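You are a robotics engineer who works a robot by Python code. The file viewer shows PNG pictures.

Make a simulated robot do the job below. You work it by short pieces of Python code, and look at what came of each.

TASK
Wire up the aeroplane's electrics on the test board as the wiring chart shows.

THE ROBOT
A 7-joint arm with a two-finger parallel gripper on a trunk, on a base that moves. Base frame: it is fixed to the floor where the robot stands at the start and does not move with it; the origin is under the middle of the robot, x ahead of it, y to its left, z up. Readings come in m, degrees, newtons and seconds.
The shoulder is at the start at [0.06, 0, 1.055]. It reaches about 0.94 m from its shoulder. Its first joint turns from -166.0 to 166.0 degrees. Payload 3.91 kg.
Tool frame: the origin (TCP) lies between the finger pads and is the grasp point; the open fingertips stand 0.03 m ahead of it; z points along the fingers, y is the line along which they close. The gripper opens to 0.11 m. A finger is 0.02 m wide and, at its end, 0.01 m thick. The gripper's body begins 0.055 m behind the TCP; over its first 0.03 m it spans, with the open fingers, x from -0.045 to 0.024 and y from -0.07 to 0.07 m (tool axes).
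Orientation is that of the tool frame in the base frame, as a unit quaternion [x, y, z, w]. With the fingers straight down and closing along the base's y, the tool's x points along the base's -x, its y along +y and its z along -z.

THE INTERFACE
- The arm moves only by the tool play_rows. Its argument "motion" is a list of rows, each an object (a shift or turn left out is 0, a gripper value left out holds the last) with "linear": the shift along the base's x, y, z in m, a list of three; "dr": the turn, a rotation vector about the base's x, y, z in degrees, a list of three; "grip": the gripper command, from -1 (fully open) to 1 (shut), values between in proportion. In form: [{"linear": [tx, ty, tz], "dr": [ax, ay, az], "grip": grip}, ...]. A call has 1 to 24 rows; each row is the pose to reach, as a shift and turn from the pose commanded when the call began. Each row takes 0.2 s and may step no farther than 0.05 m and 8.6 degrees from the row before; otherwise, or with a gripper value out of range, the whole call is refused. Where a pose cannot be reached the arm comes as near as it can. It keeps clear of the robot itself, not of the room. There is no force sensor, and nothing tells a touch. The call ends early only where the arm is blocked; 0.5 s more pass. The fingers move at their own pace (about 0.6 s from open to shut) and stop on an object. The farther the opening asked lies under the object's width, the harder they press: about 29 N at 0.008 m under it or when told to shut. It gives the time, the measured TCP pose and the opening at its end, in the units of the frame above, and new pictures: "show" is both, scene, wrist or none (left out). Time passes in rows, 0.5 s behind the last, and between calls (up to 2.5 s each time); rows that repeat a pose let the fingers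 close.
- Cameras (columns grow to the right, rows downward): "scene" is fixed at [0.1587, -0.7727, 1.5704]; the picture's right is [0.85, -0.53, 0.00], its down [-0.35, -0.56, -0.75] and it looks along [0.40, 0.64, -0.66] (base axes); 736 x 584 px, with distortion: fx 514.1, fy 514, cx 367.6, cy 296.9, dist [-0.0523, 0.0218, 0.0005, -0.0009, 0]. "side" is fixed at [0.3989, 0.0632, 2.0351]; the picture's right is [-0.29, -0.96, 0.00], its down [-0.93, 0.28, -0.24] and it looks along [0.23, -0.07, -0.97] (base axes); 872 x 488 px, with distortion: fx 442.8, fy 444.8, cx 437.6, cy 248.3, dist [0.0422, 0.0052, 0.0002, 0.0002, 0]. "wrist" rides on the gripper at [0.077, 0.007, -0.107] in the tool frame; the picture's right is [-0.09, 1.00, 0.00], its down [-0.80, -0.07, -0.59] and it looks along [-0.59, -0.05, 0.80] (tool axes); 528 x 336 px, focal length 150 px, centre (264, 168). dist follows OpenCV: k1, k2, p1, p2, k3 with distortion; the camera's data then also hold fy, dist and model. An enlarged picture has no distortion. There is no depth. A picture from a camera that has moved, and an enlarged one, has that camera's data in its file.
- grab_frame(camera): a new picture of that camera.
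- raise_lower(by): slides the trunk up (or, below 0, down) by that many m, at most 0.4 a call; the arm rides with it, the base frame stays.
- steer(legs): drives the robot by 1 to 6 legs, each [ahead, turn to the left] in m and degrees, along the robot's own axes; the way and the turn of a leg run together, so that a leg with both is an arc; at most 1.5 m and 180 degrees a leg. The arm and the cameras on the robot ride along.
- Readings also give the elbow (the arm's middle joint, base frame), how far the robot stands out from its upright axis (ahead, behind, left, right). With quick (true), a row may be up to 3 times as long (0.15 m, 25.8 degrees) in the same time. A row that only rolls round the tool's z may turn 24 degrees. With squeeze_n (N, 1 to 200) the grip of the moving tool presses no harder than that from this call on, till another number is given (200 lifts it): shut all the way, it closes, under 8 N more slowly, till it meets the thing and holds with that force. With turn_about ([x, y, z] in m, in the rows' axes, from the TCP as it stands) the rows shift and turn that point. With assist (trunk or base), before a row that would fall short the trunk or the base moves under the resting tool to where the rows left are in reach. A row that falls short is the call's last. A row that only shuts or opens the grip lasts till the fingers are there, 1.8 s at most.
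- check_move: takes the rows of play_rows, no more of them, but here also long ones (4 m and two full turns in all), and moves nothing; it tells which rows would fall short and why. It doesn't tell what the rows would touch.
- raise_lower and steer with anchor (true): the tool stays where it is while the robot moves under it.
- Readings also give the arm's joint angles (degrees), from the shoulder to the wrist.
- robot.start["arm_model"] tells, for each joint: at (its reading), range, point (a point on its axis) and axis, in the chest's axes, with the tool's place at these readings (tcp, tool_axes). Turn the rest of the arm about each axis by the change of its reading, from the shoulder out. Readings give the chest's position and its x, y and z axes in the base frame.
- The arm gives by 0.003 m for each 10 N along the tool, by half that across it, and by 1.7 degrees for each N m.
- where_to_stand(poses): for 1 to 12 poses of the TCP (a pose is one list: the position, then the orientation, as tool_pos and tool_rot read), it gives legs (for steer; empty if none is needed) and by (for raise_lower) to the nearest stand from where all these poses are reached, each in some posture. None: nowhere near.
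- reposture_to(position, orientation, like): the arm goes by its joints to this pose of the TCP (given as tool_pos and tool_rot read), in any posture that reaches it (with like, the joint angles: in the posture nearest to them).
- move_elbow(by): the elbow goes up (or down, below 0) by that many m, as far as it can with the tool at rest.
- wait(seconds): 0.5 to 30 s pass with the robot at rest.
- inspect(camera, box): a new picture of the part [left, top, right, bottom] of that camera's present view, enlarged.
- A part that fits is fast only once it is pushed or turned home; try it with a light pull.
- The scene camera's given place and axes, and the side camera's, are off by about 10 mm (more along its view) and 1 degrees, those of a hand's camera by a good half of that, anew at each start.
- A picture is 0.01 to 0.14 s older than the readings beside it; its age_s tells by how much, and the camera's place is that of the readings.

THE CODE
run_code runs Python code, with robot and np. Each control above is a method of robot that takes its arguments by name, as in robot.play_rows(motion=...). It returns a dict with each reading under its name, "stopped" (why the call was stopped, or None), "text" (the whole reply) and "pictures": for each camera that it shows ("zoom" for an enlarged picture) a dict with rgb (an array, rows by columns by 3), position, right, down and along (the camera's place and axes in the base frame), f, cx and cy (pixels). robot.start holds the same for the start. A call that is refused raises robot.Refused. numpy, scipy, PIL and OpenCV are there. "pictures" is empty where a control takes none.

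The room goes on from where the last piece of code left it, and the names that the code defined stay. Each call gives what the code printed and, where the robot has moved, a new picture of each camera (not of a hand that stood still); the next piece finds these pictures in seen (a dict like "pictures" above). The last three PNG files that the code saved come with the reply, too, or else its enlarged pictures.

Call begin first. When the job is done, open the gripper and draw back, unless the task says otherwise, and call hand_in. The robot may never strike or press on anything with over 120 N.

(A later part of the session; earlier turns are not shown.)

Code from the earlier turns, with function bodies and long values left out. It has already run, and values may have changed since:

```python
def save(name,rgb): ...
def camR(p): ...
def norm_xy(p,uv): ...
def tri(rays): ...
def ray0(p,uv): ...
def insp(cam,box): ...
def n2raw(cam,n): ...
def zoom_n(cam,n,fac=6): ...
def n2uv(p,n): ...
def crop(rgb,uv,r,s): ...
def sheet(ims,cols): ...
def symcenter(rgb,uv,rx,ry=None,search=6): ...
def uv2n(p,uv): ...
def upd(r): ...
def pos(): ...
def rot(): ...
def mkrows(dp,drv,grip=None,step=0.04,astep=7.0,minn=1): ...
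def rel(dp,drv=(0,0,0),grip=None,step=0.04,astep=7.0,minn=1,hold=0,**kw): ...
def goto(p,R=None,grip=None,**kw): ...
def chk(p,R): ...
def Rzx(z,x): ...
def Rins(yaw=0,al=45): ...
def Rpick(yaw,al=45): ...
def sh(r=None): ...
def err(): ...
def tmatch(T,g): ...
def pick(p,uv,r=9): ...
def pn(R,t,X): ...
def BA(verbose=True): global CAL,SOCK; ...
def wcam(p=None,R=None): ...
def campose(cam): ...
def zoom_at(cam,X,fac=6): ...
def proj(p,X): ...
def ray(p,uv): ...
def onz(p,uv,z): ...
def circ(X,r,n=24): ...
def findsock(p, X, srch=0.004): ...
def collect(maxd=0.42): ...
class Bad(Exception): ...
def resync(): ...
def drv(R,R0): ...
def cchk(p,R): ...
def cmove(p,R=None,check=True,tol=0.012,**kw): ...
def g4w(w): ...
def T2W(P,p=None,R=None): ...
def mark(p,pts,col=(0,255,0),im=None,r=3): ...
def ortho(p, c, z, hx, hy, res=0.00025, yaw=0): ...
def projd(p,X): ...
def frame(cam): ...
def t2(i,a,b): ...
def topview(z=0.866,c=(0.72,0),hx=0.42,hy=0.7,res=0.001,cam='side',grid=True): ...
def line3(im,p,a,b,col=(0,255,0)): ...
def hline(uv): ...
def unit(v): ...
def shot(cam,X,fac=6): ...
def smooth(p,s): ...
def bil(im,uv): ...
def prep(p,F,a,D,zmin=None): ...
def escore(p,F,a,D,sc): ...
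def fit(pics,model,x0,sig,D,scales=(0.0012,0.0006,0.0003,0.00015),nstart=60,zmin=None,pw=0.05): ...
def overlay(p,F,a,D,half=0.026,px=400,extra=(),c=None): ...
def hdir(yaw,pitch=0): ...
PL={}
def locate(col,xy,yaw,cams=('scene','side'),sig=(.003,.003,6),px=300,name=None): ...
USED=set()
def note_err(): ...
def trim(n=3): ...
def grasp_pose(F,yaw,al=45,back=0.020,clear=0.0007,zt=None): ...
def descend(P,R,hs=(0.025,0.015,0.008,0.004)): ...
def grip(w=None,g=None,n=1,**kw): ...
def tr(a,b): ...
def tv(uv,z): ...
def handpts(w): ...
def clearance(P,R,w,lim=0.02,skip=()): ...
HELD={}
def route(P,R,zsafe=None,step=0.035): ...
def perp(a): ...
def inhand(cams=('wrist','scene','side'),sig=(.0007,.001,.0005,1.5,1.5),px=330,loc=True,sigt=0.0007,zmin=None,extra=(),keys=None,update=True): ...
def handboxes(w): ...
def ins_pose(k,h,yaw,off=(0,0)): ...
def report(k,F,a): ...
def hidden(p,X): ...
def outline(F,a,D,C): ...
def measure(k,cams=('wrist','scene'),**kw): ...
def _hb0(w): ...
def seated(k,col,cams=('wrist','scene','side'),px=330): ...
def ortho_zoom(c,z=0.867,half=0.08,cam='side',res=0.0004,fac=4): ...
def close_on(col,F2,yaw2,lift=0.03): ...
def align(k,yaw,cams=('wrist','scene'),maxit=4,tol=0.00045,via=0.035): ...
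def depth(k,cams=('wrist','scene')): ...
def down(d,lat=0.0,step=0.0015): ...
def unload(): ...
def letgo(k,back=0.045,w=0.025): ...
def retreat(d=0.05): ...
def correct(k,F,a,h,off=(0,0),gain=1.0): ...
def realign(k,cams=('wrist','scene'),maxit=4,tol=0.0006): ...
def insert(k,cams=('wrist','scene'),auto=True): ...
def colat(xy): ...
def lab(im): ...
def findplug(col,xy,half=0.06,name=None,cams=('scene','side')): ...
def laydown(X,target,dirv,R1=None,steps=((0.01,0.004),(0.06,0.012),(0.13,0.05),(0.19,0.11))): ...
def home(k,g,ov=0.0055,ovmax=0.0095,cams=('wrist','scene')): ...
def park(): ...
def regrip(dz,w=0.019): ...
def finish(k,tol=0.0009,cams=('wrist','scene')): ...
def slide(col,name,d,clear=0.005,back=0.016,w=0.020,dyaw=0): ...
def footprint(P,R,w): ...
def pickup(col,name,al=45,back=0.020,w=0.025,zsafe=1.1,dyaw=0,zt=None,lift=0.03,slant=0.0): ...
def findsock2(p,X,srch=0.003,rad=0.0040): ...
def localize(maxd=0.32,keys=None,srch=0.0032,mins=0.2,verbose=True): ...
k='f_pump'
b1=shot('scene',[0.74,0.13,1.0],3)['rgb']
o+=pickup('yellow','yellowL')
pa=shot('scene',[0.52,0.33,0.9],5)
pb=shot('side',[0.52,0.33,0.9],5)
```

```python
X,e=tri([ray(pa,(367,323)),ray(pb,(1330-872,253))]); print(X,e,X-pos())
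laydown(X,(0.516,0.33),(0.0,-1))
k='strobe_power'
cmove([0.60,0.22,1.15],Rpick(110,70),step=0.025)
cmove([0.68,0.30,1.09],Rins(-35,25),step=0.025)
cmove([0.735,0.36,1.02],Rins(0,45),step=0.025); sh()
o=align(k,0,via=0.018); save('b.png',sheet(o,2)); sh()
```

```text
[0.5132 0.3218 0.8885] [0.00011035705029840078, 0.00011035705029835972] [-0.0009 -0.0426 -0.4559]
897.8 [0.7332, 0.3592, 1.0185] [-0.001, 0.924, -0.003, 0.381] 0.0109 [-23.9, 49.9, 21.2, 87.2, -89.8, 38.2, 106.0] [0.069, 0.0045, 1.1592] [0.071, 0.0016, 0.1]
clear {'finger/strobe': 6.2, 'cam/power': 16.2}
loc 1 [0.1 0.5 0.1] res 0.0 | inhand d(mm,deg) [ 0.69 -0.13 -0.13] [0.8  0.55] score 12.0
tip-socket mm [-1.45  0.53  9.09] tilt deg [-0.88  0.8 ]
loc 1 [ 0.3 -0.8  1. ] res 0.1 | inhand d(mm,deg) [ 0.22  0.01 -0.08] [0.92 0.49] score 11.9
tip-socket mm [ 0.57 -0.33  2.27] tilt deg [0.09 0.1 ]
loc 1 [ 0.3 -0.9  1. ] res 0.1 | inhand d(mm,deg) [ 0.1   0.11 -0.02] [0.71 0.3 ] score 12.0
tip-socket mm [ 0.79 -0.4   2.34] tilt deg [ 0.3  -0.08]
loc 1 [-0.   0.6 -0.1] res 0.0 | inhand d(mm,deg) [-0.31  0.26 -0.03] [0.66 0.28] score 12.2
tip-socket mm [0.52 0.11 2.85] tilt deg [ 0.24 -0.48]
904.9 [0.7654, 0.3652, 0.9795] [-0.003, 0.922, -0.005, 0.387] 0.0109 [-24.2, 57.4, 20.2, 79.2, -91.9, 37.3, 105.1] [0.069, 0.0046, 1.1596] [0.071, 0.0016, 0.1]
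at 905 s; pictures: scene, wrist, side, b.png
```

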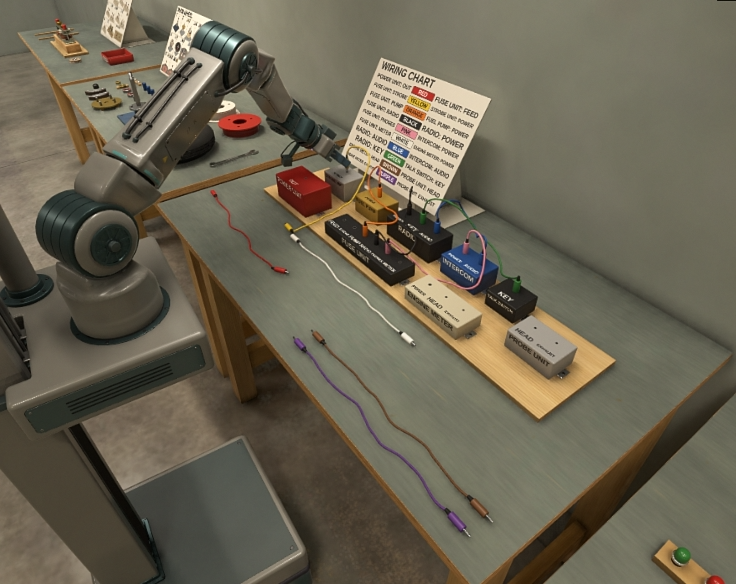

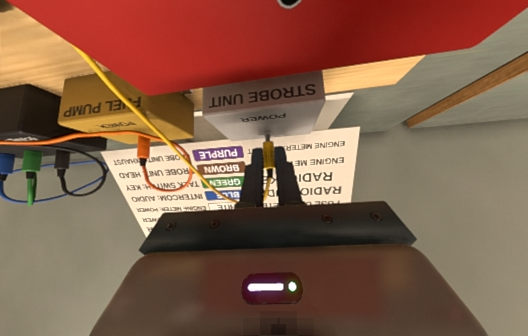

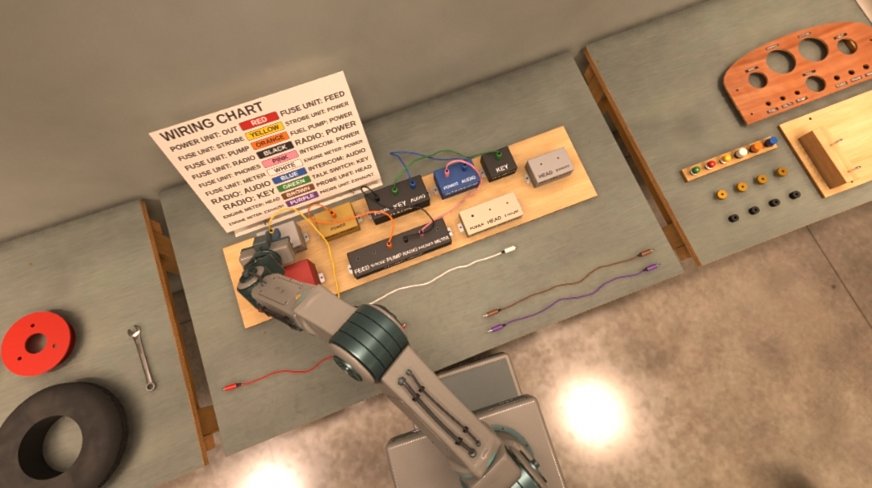

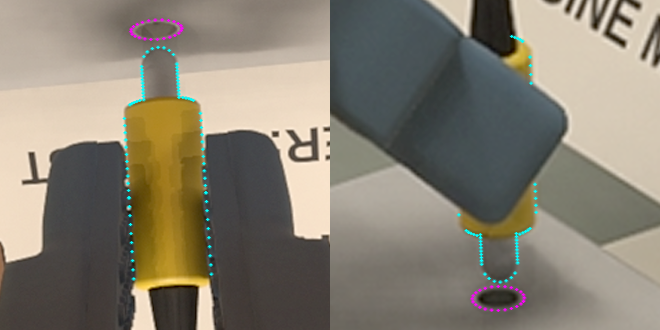

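```python
def depth(k,cams=('wrist','scene')):
    F,a,o=inhand(cams=cams,sig=(.0004,.002,.0003,0.8,0.5),extra=[circ(SOCK[k],0.004)],zmin=SOCK[k][2]+0.0003,update=False)
    g=(F-SOCK[k])[2]
    if HELD['nloc']==0:
        p=[q for q in HELD['pics'] if q['cam']=='scene']; D=HELD['D']
        mdl=lambda x:(SOCK[k]+x[:3],unit([np.radians(x[3]),np.radians(x[4]),-1]))
        x,sc=fit(p,mdl,[0,0,g,0,0],[.0003,.0003,.0015,0.7,0.7],D,scales=(0.0006,0.0003,0.00015),zmin=SOCK[k][2]+0.0003,pw=0.15)
        print('  (reading',round(g*1000,2),'scene only',round(x[2]*1000,2),')',end=''); g=x[2]; o=o[:1]+[overlay(p[0],*mdl(x),D,px=330)]
    print('  shoulder above face mm',round(g*1000,2),'lateral',((F-SOCK[k])[:2]*1000).round(1),'err',err()[0]); return g,o
g=finish(k)
```

```text
loc 2 [-0.6 -0.4 -0.3] res 0.1 | inhand d(mm,deg) [ 0.34 -0.14 -0.05] [-0.16  0.04] score 10.9
  shoulder above face mm 6.14 lateral [-0.2  0. ] err [0.1 0.3 2.3]
  entered mm 3.4 of 5.5
loc 1 [-0.5  0.6 -0.4] res 0.0 | inhand d(mm,deg) [ 0.2  -0.87 -0.09] [0.09 0.08] score 7.1
  shoulder above face mm 0.51 lateral [0.1 0.1] err [-1.5 -0.6  7.8]
loc 1 [-0.5  0.5 -0.4] res 0.0 | inhand d(mm,deg) [ 0.21 -0.66 -0.09] [0.2  0.04] score 6.8
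  shoulder above face mm 0.13 lateral [0.6 0. ] err [-1.5 -0.5  9.6]
loc 1 [ 0.3 -0.1  0.3] res 0.0 | inhand d(mm,deg) [ 0.34 -0.79 -0.08] [0.27 0.09] score 7.0
  shoulder above face mm 0.22 lateral [0.8 0. ] err [-2.6  0.  10.8]
at 913 s; pictures: scene, wrist, side, a.png
```

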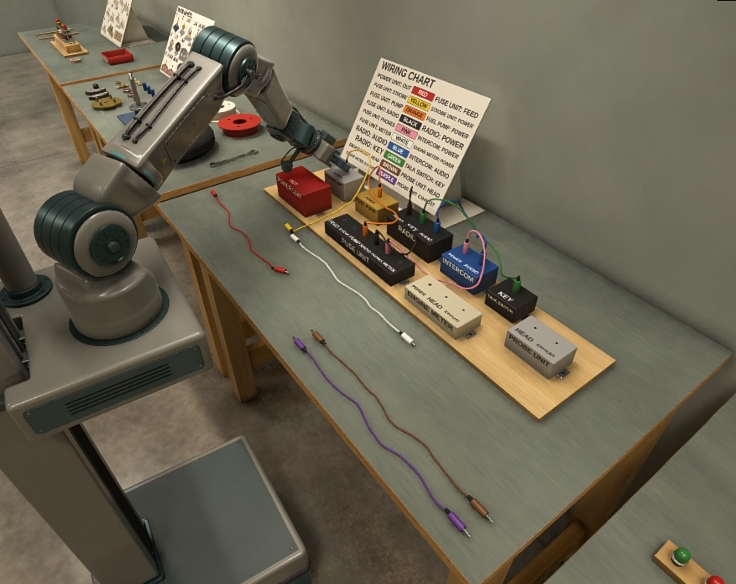

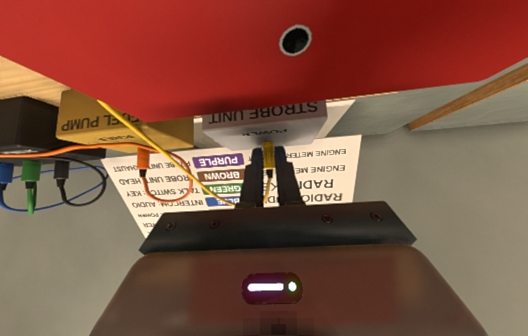

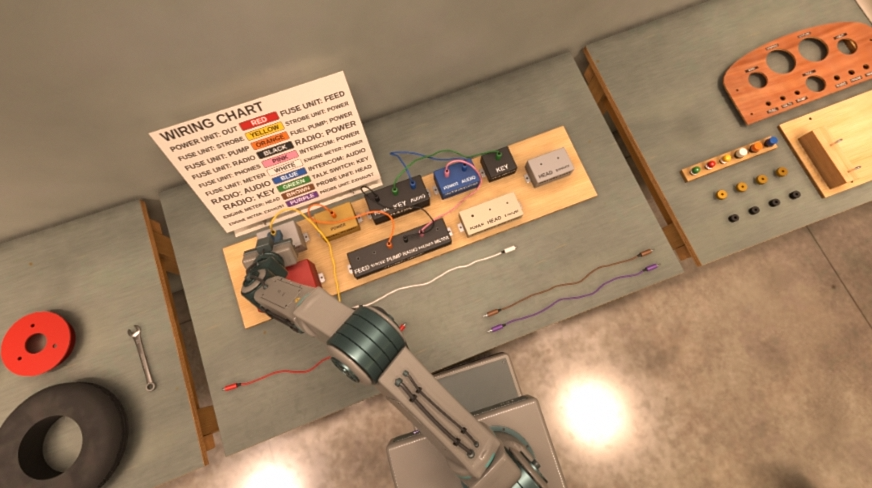

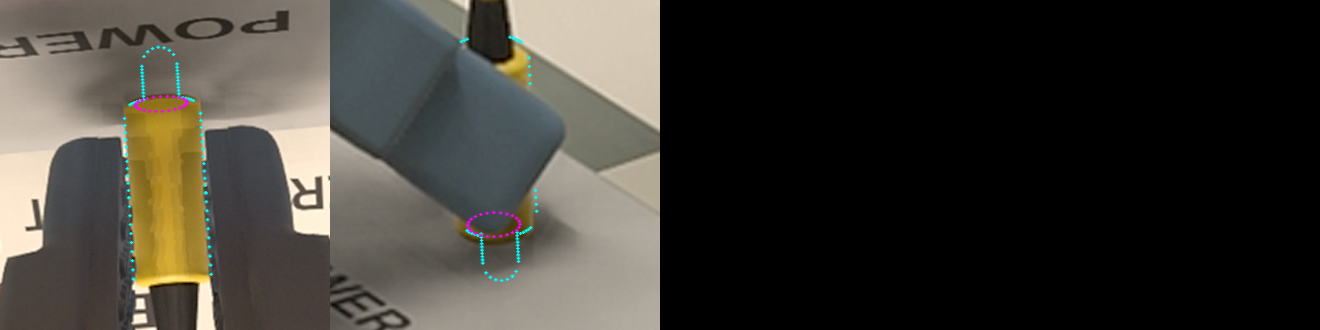

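```python
o=letgo(k); save('a.png',sheet(o,2))
retreat(0.05); park()
o=findplug('yellow',(0.55,0.29),cams=['side']); save('b.png',sheet(o+[ortho_zoom((0.57,0.28))],2))
```

```text
SEATED strobe_power yellow shoulder above face mm -0.77 xy [ 0.16 -0.04] tilt [-0.6 -0.2] score 18.6
parked [44.3, 7.3, -14.4, 100.4, 5.7, 68.5, -40.6]
yellow [0.5674 0.302  0.8667] 89.8 9.5
at 923 s; pictures: scene, wrist, side, a.png, b.png
```

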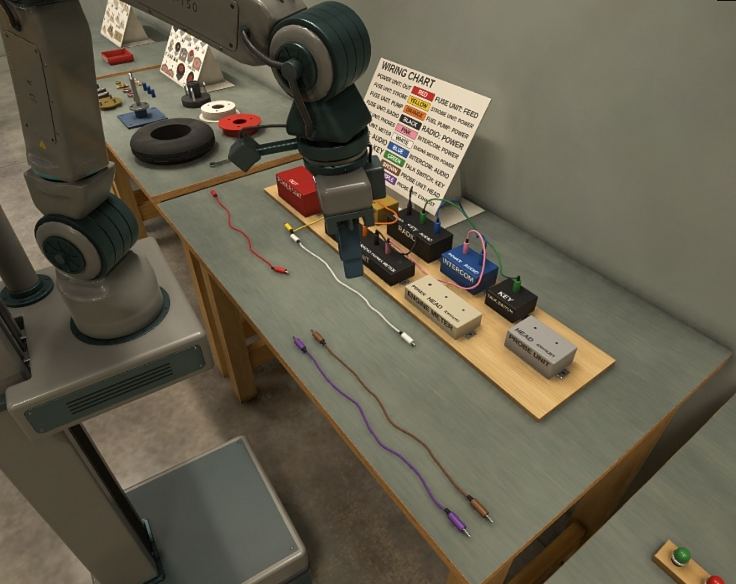

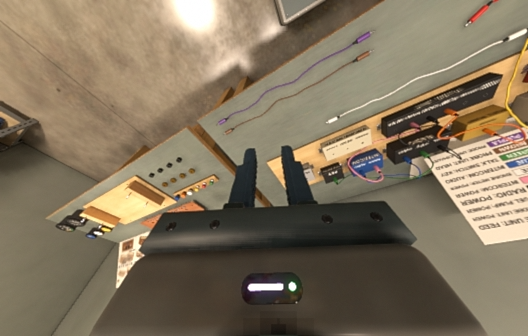

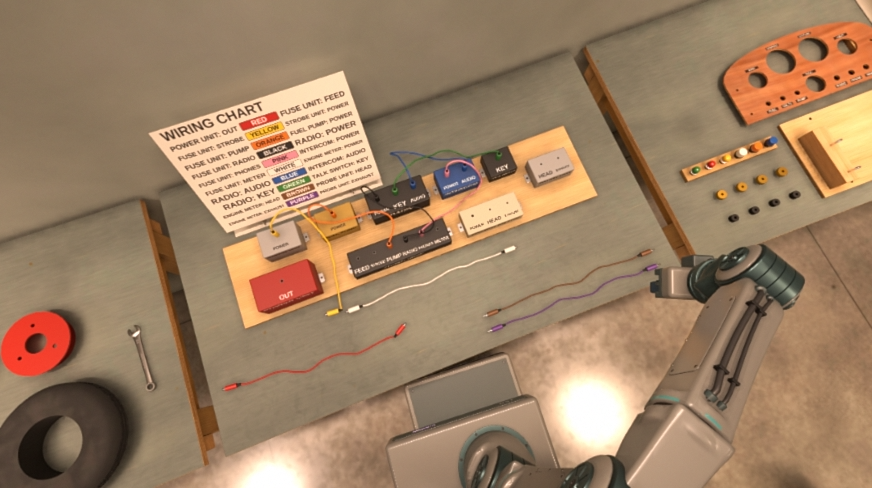

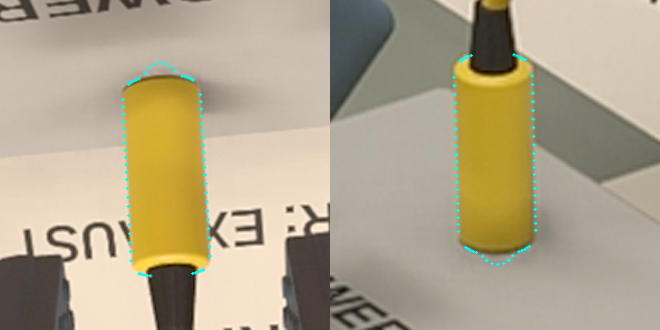

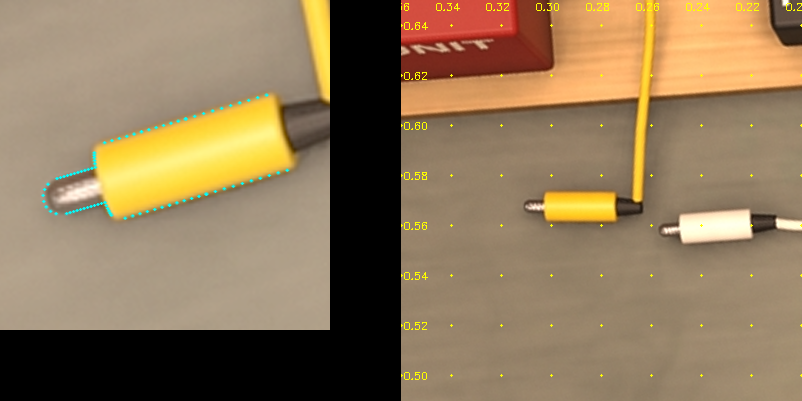

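```python
o=pickup('yellow','yellow',w=0.022); sh()
k='f_strobe'
cmove([0.58,0.25,1.04],Rpick(100,60),step=0.025)
cmove([0.65,0.19,1.11],Rins(-40,20),step=0.025)
cmove([0.735,0.12,1.08],Rins(-5,45),step=0.02)
cmove([0.73,0.14,1.02],step=0.015,hold=2)
save('c.png',sheet(o,3))
o=align(k,-5,via=0.02); save('b.png',sheet(o+[shot('scene',[0.72,0.22,0.95],4)['rgb'][100:430,100:600]],3))
```

```text
clear {'finger/board': 14.6, 'finger/table': 0.7, 'body/fuse': 9.8}
yellow [0.5667 0.303  0.8667] 89.5 9.5
wrist-fixed [-0.7  0.9  0. ]
(array([-2.1, -0.5, -1.1]), array([0.08, 0.06, 0.01]))
yellow [0.5664 0.3022 0.8667] 89.9 9.0
along shift 0.7
width 0.0109 (array([-2.1, -0.5, -1. ]), array([0.08, 0.06, 0.01]))
loc 1 [ 1.5 -1.1 -0.1] res 0.1 | inhand d(mm,deg) [ 0.13  1.03 -0.16] [-0.39 -0.35] score 9.2
938.3 [0.5661, 0.268, 0.9183] [0.654, 0.652, 0.271, -0.271] 0.0109 [9.0, 53.2, 29.6, 113.9, 67.8, 23.0, 34.0] [0.0698, 0.0043, 1.1599] [0.071, 0.0016, 0.1]
clear {'finger/fuse': 6.8, 'finger/plug f_pump': 14.3}
loc 3 [-0.4 -0.3 -0.4] res 0.3 | inhand d(mm,deg) [ 0.16 -0.11  0.05] [1.29 0.14] score 11.7
tip-socket mm [0.97 0.52 9.28] tilt deg [-1.28  0.72]
loc 3 [ 0.  -0.5 -1. ] res 0.2 | inhand d(mm,deg) [ 0.04 -0.05  0.07] [1.14 0.2 ] score 12.0
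tip-socket mm [ 0.44 -0.1   2.  ] tilt deg [ 0.19 -0.02]
loc 3 [-0.5  0.3 -0.2] res 0.2 | inhand d(mm,deg) [ 0.14 -0.04  0.07] [0.82 0.22] score 11.9
tip-socket mm [ 1.3  -0.53  2.64] tilt deg [ 0.5  -0.03]
loc 3 [ 0.  -0.1 -0.3] res 0.5 | inhand d(mm,deg) [ 0.02 -0.16  0.12] [1.42 0.14] score 12.1
tip-socket mm [-1.49 -0.52  1.5 ] tilt deg [-0.09 -0.05]
at 953 s; pictures: scene, wrist, side, c.png, b.png
```

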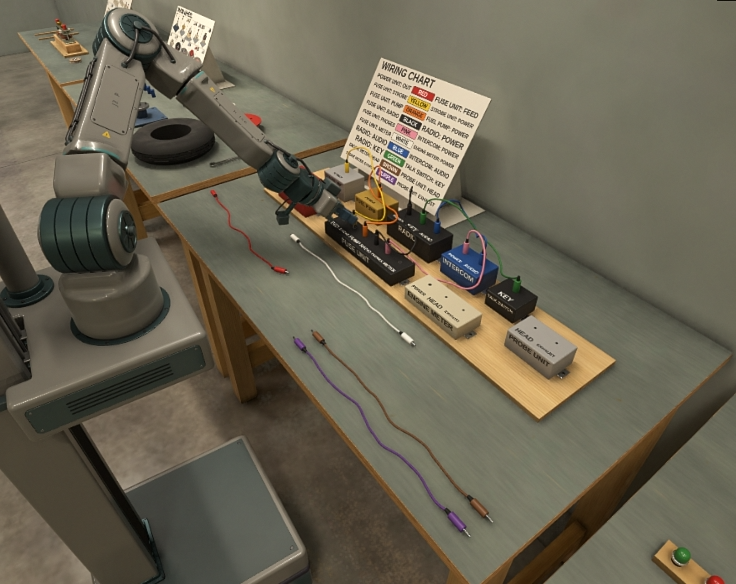

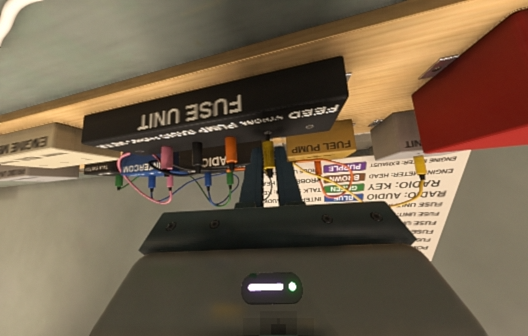

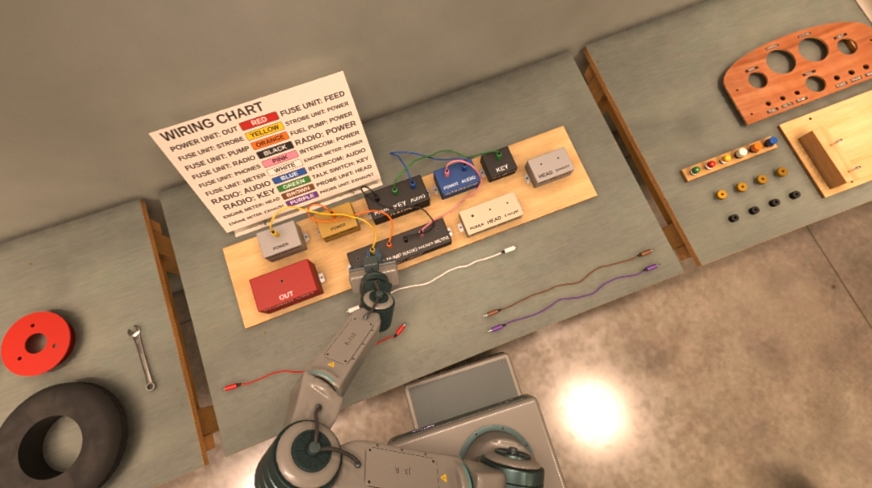

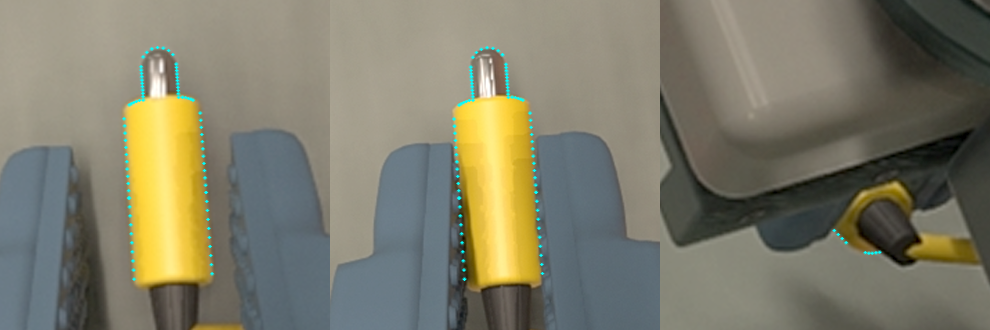

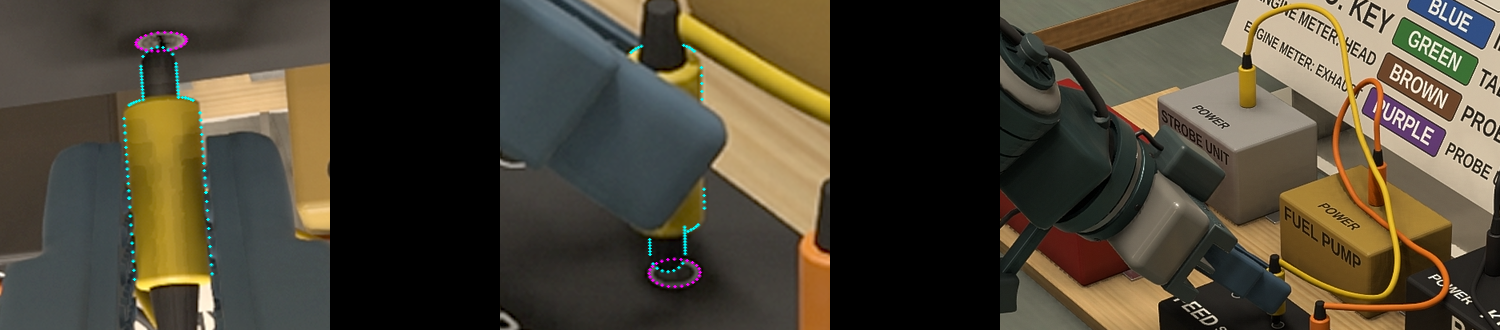

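```python
def align(k,yaw,cams=('wrist','scene'),maxit=4,tol=0.0007,via=0.02):
    P,R=ins_pose(k,0.010,yaw); print('clear',clearance(*ins_pose(k,-HELD['D']['pl'],yaw),0.025))
    cmove(P+[0,0,via],R,step=0.02,hold=2); cmove(P+[0,0,0.012],R,step=0.012,hold=3); cmove(P+[0,0,0.006],R,hold=3); note_err(); trim(1); cmove(P,R,hold=3)
    HELD['yaw']=yaw
    return realign(k,cams,maxit,tol)
g=finish(k)
```

```text
loc 3 [ 0.8 -0.7 -1. ] res 0.2 | inhand d(mm,deg) [-0.18  0.13 -0.04] [-0.06  0.04] score 12.0
tip-socket mm [0.07 0.03 2.34] tilt deg [-0.03 -0.01]
loc 3 [0.5 0.9 0.5] res 0.2 | inhand d(mm,deg) [ 0.12 -0.09 -0.01] [ 0.54 -0.02] score 10.7
  shoulder above face mm 5.78 lateral [ 0.1 -0.1] err [ 0.8 -2.2  0.7]
  entered mm 3.7 of 5.5
loc 2 [ 0.4 -1.2  0.1] res 0.1 | inhand d(mm,deg) [ 0.24 -0.12 -0.02] [0.37 0.02] score 7.7
  shoulder above face mm -0.44 lateral [ 0.7 -0.2] err [-0.2 -0.2  6.3]
SEATED f_strobe yellow shoulder above face mm -0.37 xy [-0.04 -0.03] tilt [-0.9  0.4] score 18.4
at 963 s; pictures: scene, wrist, side, a.png
```

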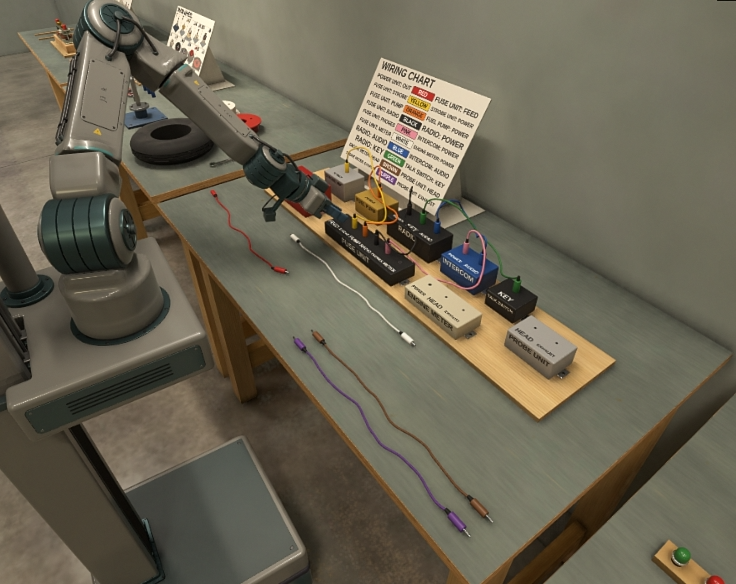

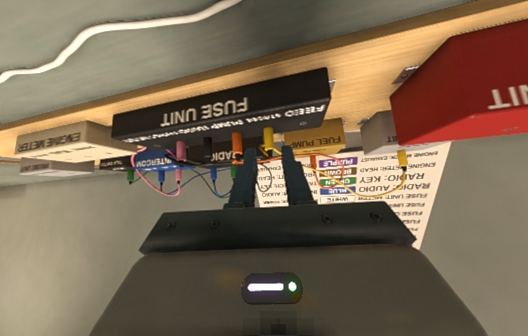

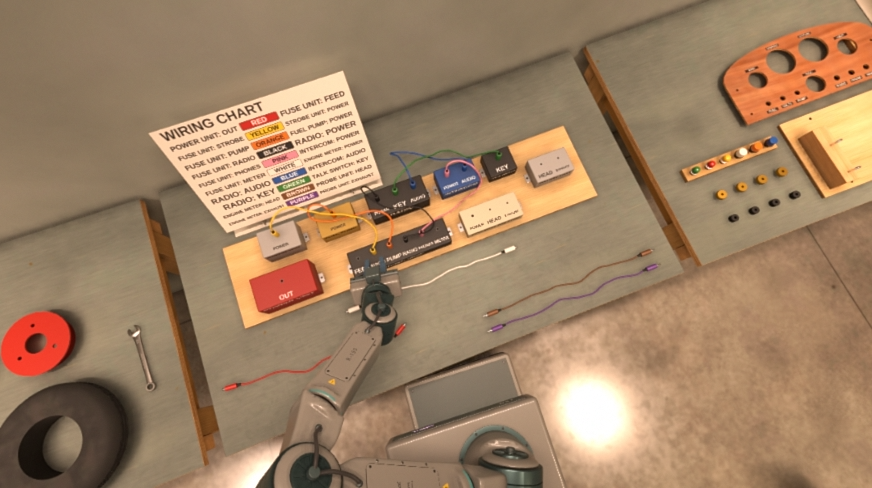

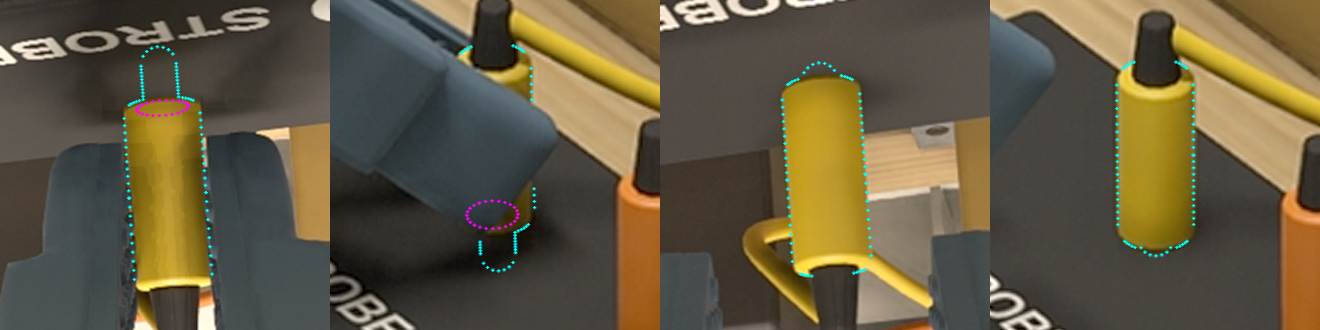

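```python
retreat(0.04); park()
o=findplug('white',(0.593,-0.205),name='whiteR')
save('a.png',sheet([shot('side',[0.71,-0.09,0.91],6)['rgb'],shot('scene',[0.71,-0.07,0.91],6)['rgb'][48:535]],2)); save('b.png',sheet(o,2))
print(clearance(*grasp_pose(*PL['whiteR']),0.025))
```

```text
parked [54.3, 6.6, -2.9, 100.6, 3.4, 68.7, -38.0]
white [ 0.5941 -0.2212  0.8667] -85.3 17.2
{'finger/table': 0.7, 'body/em': 10.4}
at 975 s; pictures: scene, wrist, side, a.png, b.png
```

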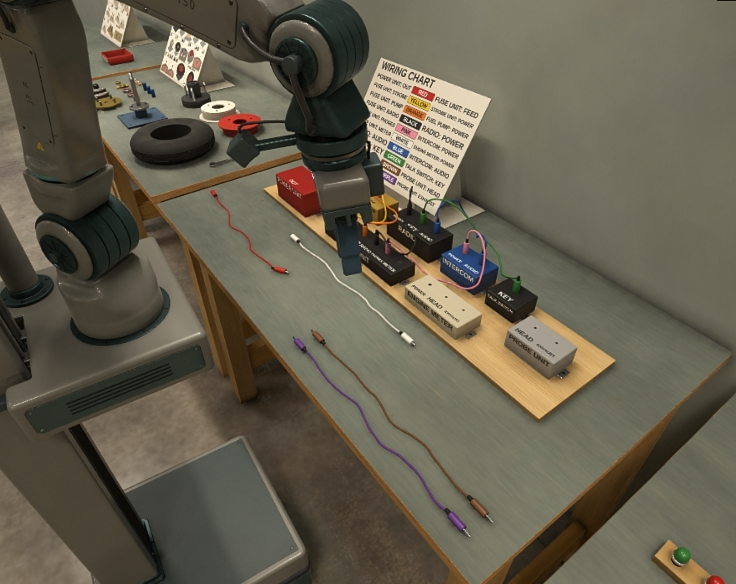

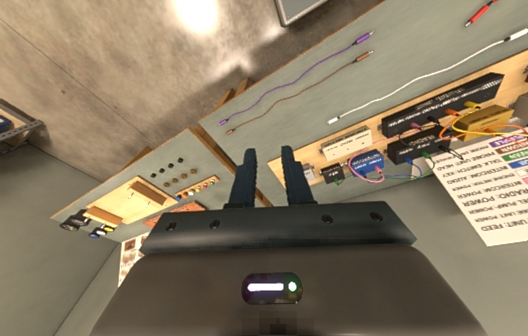

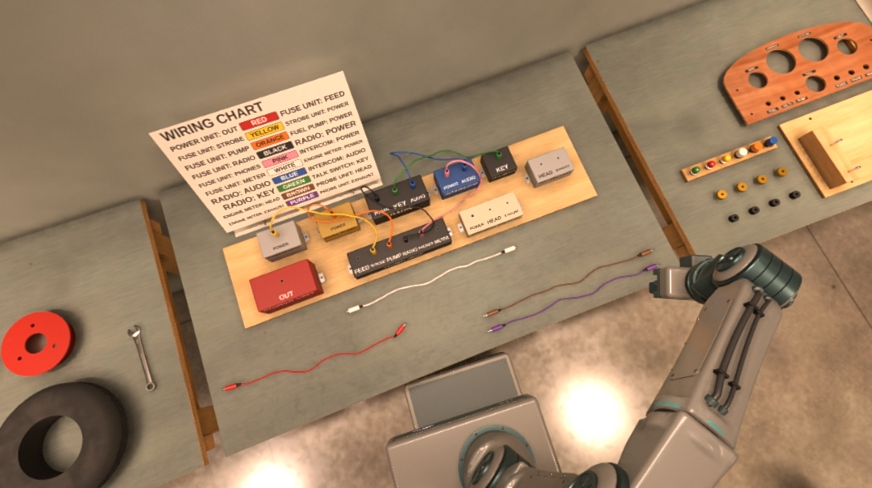

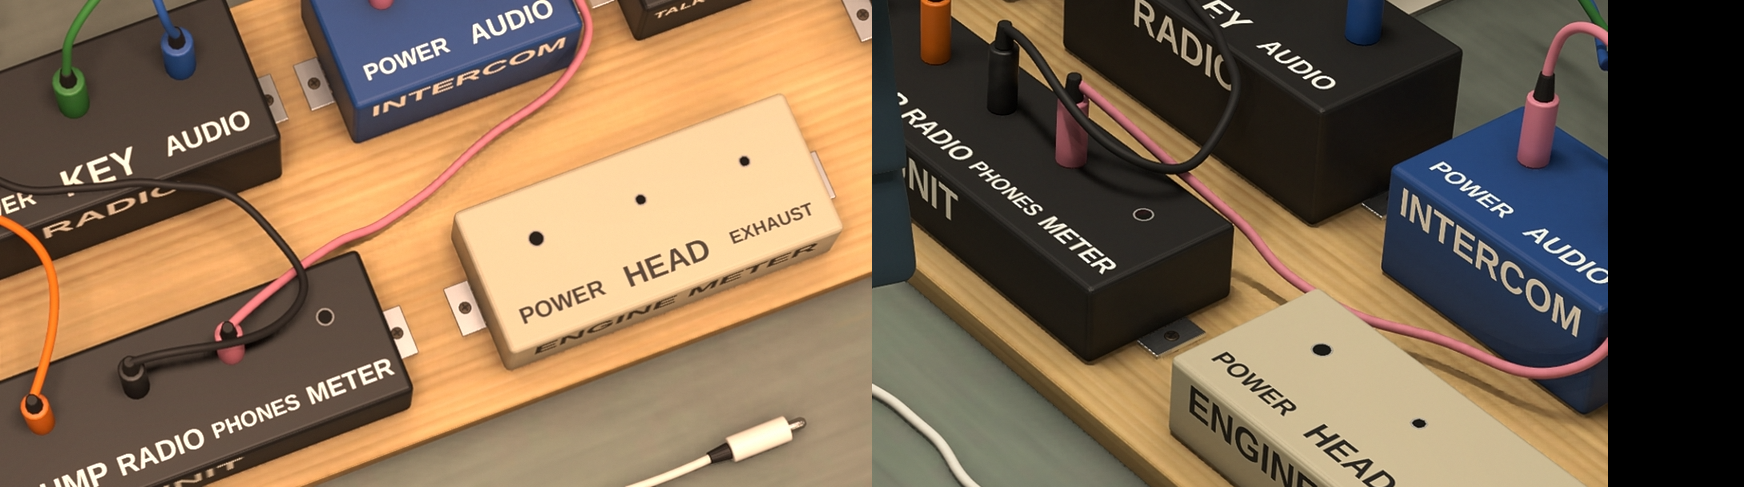

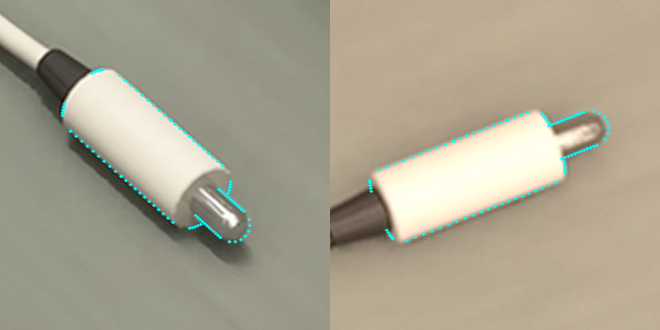

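```python
o=pickup('white','whiteR'); sh()
k='f_meter'
cmove([0.59,-0.13,1.03],Rpick(-95,60),step=0.025)
cmove([0.62,-0.08,1.06],Rins(35,25),step=0.025)
cmove([0.65,-0.07,1.0],Rins(0,45),step=0.02)
P,R=ins_pose(k,0.006,0); print(clearance(P+[-0.012,-0.03,0],R,0.012))
cmove(P+[-0.012,-0.03,0.012],R,step=0.012,hold=3); cmove(P+[-0.012,-0.028,0],R,hold=3); note_err(); trim(1)
cmove(P,R,step=0.004,hold=3); HELD['yaw']=0
save('c.png',sheet(o,3))
o=realign(k,tol=0.0007); save('b.png',sheet(o+[shot('wrist',SOCK[k],2.5)['rgb'][:330]],3))
```

```text
clear {'finger/table': 0.7, 'body/em': 10.4}
white [ 0.5956 -0.2194  0.8667] -85.7 7.0
wrist-fixed [1.5 1.9 0. ]
(array([-0.5,  0.5, -0.1]), array([ 0.16, -0.34,  0.23]))
white [ 0.5956 -0.2201  0.8667] -85.3 7.4
along shift -0.4
width 0.0108 (array([-0.2,  0.7, -0.1]), array([-0.29,  0.13, -0.5 ]))
loc 3 [-0.8 -0.8  0.7] res 0.2 | inhand d(mm,deg) [-0.57  0.06 -0.15] [-0.55  1.31] score 11.4
989.8 [0.5907, -0.1867, 0.9191] [0.676, -0.628, 0.281, 0.263] 0.0108 [16.9, 49.0, 13.5, 113.9, -87.6, 53.9, -24.6] [0.0699, 0.004, 1.1589] [0.071, 0.0016, 0.1]
{}
loc 4 [ 0.5  0.1 -0.2] res 0.6 | inhand d(mm,deg) [ 0.52 -0.18  0.08] [-0.76 -0.66] score 7.7
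tip-socket mm [-0.92  0.24  4.94] tilt deg [ 0.51 -0.87]
loc 4 [ 0.5  0.1 -0.7] res 0.5 | inhand d(mm,deg) [0.12 0.02 0.04] [-0.83 -0.74] score 8.4
tip-socket mm [ 0.91 -0.61  1.52] tilt deg [ 0.54 -0.57]
loc 4 [ 0.5  0.7 -0.8] res 0.2 | inhand d(mm,deg) [ 0.46 -0.11  0.05] [-0.76 -0.67] score 8.0
tip-socket mm [-0.65 -0.97  2.16] tilt deg [ 0.01 -0.28]
loc 4 [-1.2  0.8 -0.3] res 0.4 | inhand d(mm,deg) [ 0.27 -0.07  0.03] [-0.7  -0.74] score 7.7
tip-socket mm [-0.41 -0.43  1.54] tilt deg [0.29 0.1 ]
at 1005 s; pictures: scene, wrist, side, c.png, b.png
```

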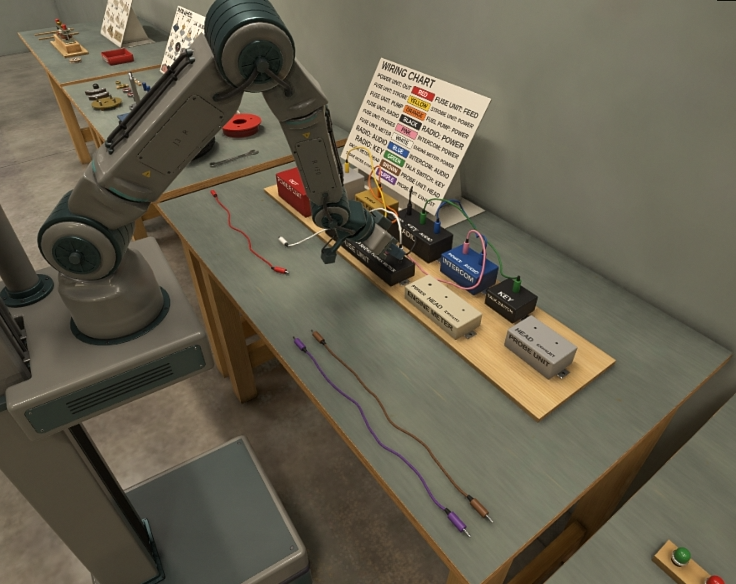

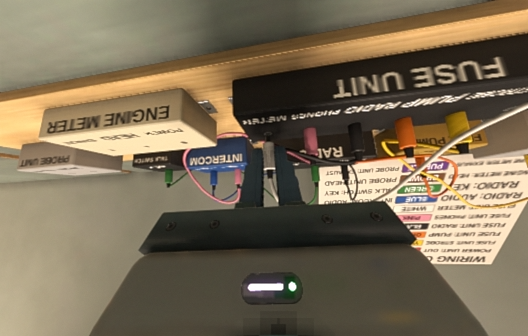

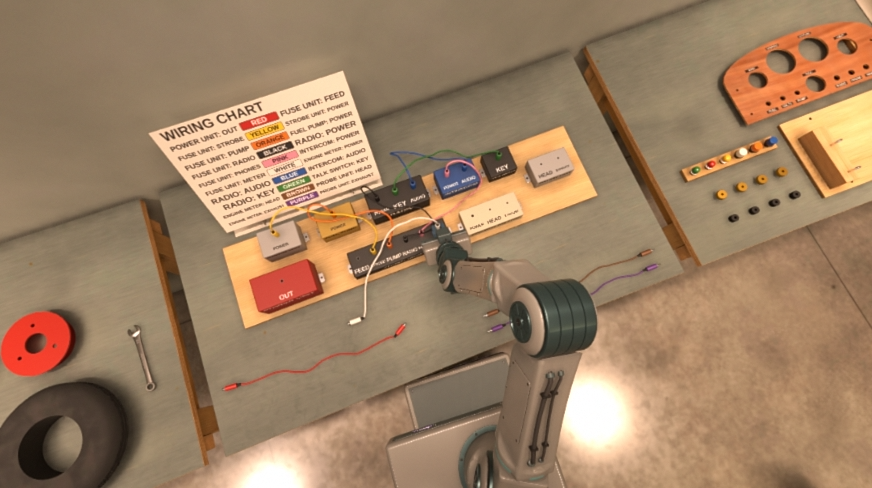

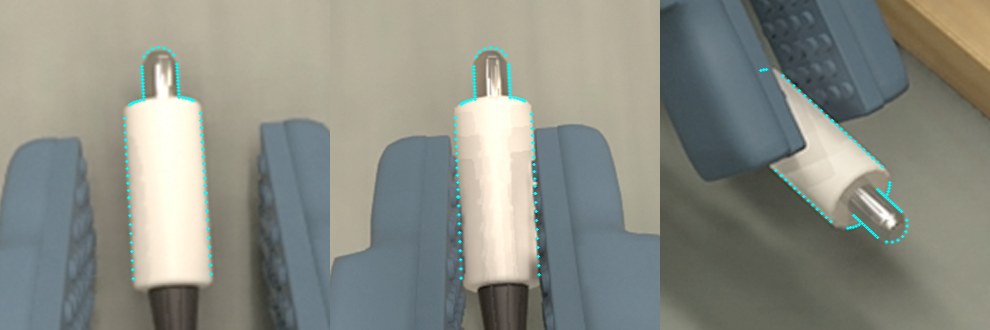

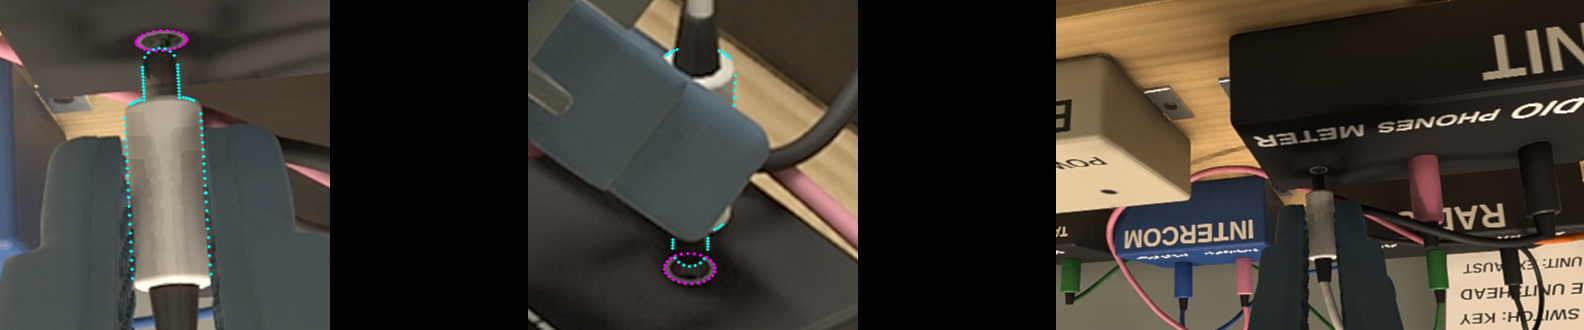

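```python
g=finish(k)
if k in USED:
    retreat(0.05); park()
    o=findplug('white',(0.53,0.24),cams=['side']); save('b.png',sheet(o+[ortho_zoom((0.55,0.22))],2))
```

```text
loc 5 [ 0.9 -0.1 -0.5] res 0.4 | inhand d(mm,deg) [ 0.22 -0.02 -0.  ] [-0.2  -0.03] score 6.6
  shoulder above face mm 6.16 lateral [-0.5  0.1] err [-2.  -0.5  1. ]
  entered mm 3.3 of 5.5
loc 3 [-0.4  0.2  0.3] res 0.2 | inhand d(mm,deg) [-0.24  0.3  -0.05] [0.18 0.09] score 5.3
  shoulder above face mm -0.7 lateral [-0.4  0.4] err [-2.6 -0.4  5.4]
SEATED f_meter white shoulder above face mm -0.34 xy [0.2  0.28] tilt [-0.5 -0.6] score 17.3
parked [60.4, 6.8, 3.9, 100.3, 2.4, 69.1, -37.1]
white [0.5238 0.2516 0.8667] 93.7 8.1
at 1022 s; pictures: scene, wrist, side, a.png, b.png
```

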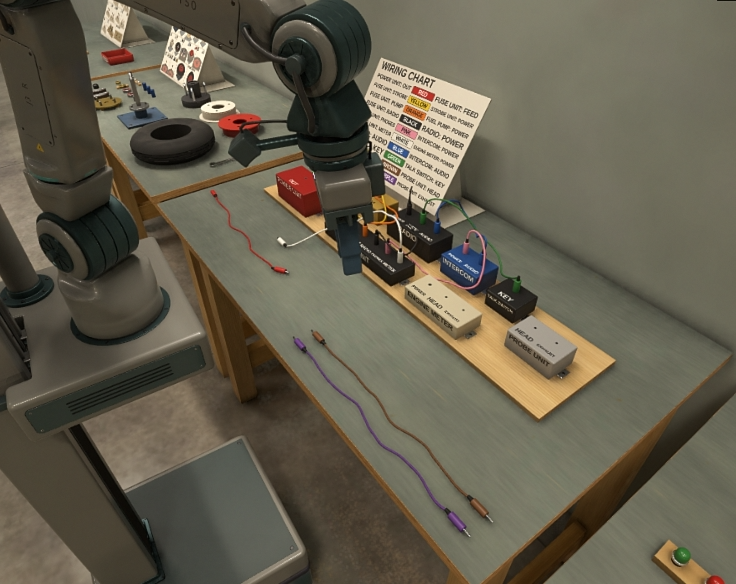

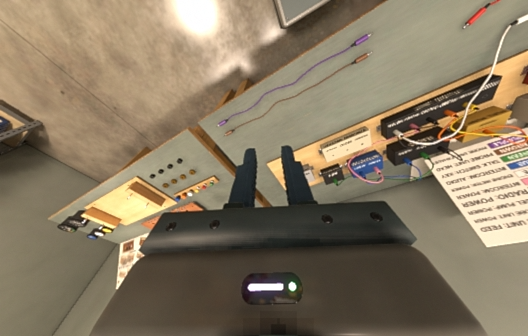

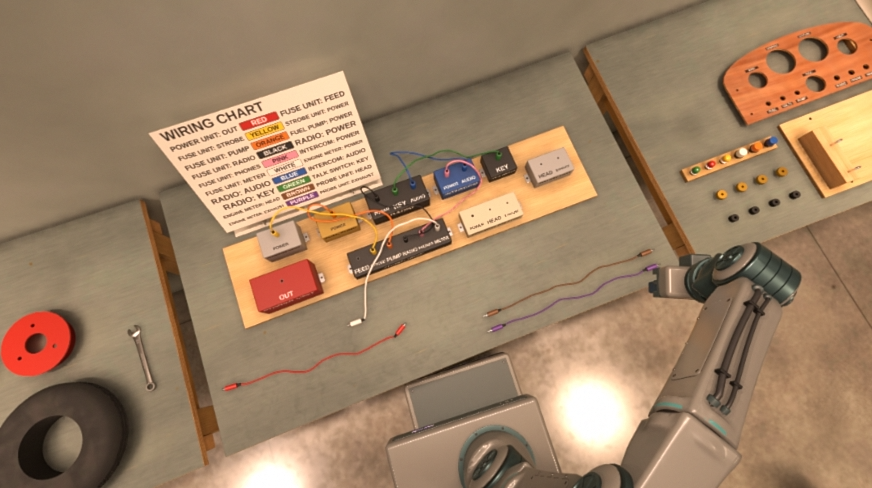

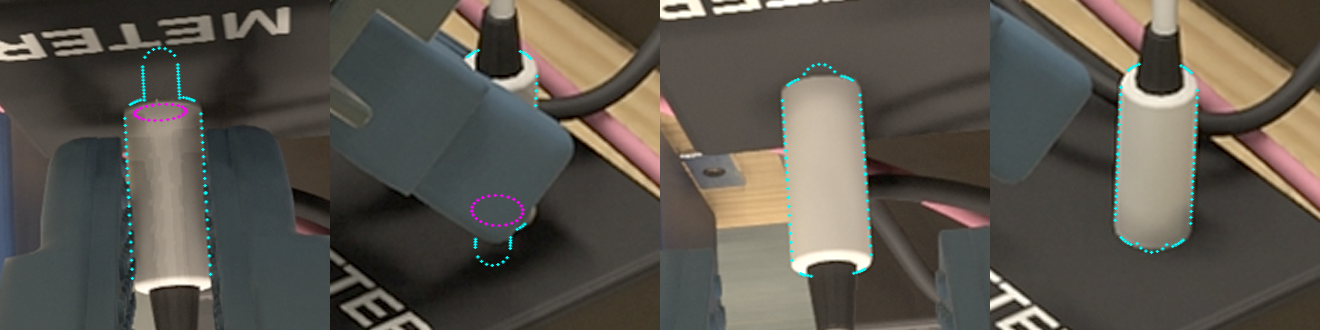

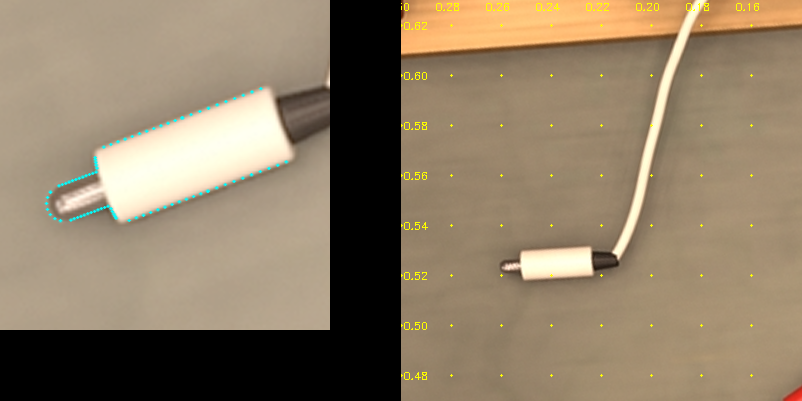

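```python
o=pickup('white','white',w=0.022); sh()
k='em_power'
cmove([0.55,0.19,1.05],Rpick(100,60),step=0.025)
cmove([0.64,0.05,1.20],Rins(-40,20),step=0.025)
cmove([0.76,-0.08,1.20],Rins(-5,45),step=0.02)
cmove([0.76,-0.12,1.09],step=0.015,hold=2)
cmove([0.71,-0.13,1.02],step=0.015,hold=2)
save('c.png',sheet(o,3)); save('b.png',shot('scene',[0.73,-0.08,0.98],3.5)['rgb'])
```

```text
clear {'finger/table': 0.7}
white [0.5236 0.2514 0.8667] 93.8 7.7
wrist-fixed [-0.2 -0.2  0. ]
(array([-0.9,  1.7, -0.8]), array([-0.26,  0.16,  0.12]))
white [0.5233 0.2522 0.8667] 93.7 7.5
along shift -1.1
width 0.011 (array([-1.2,  1.2, -1.1]), array([ 0.17,  0.37, -0.15]))
loc NONE
inhand d(mm,deg) [-0.2  -0.88 -0.26] [-0.19  0.6 ] score 6.5
1036.6 [0.5262, 0.217, 0.9199] [0.633, 0.672, 0.261, -0.282] 0.011 [19.7, 52.6, 34.2, 121.7, 58.3, 22.0, 33.0] [0.0696, 0.005, 1.1587] [0.071, 0.0016, 0.1]
at 1047 s; pictures: scene, wrist, side, c.png, b.png
```

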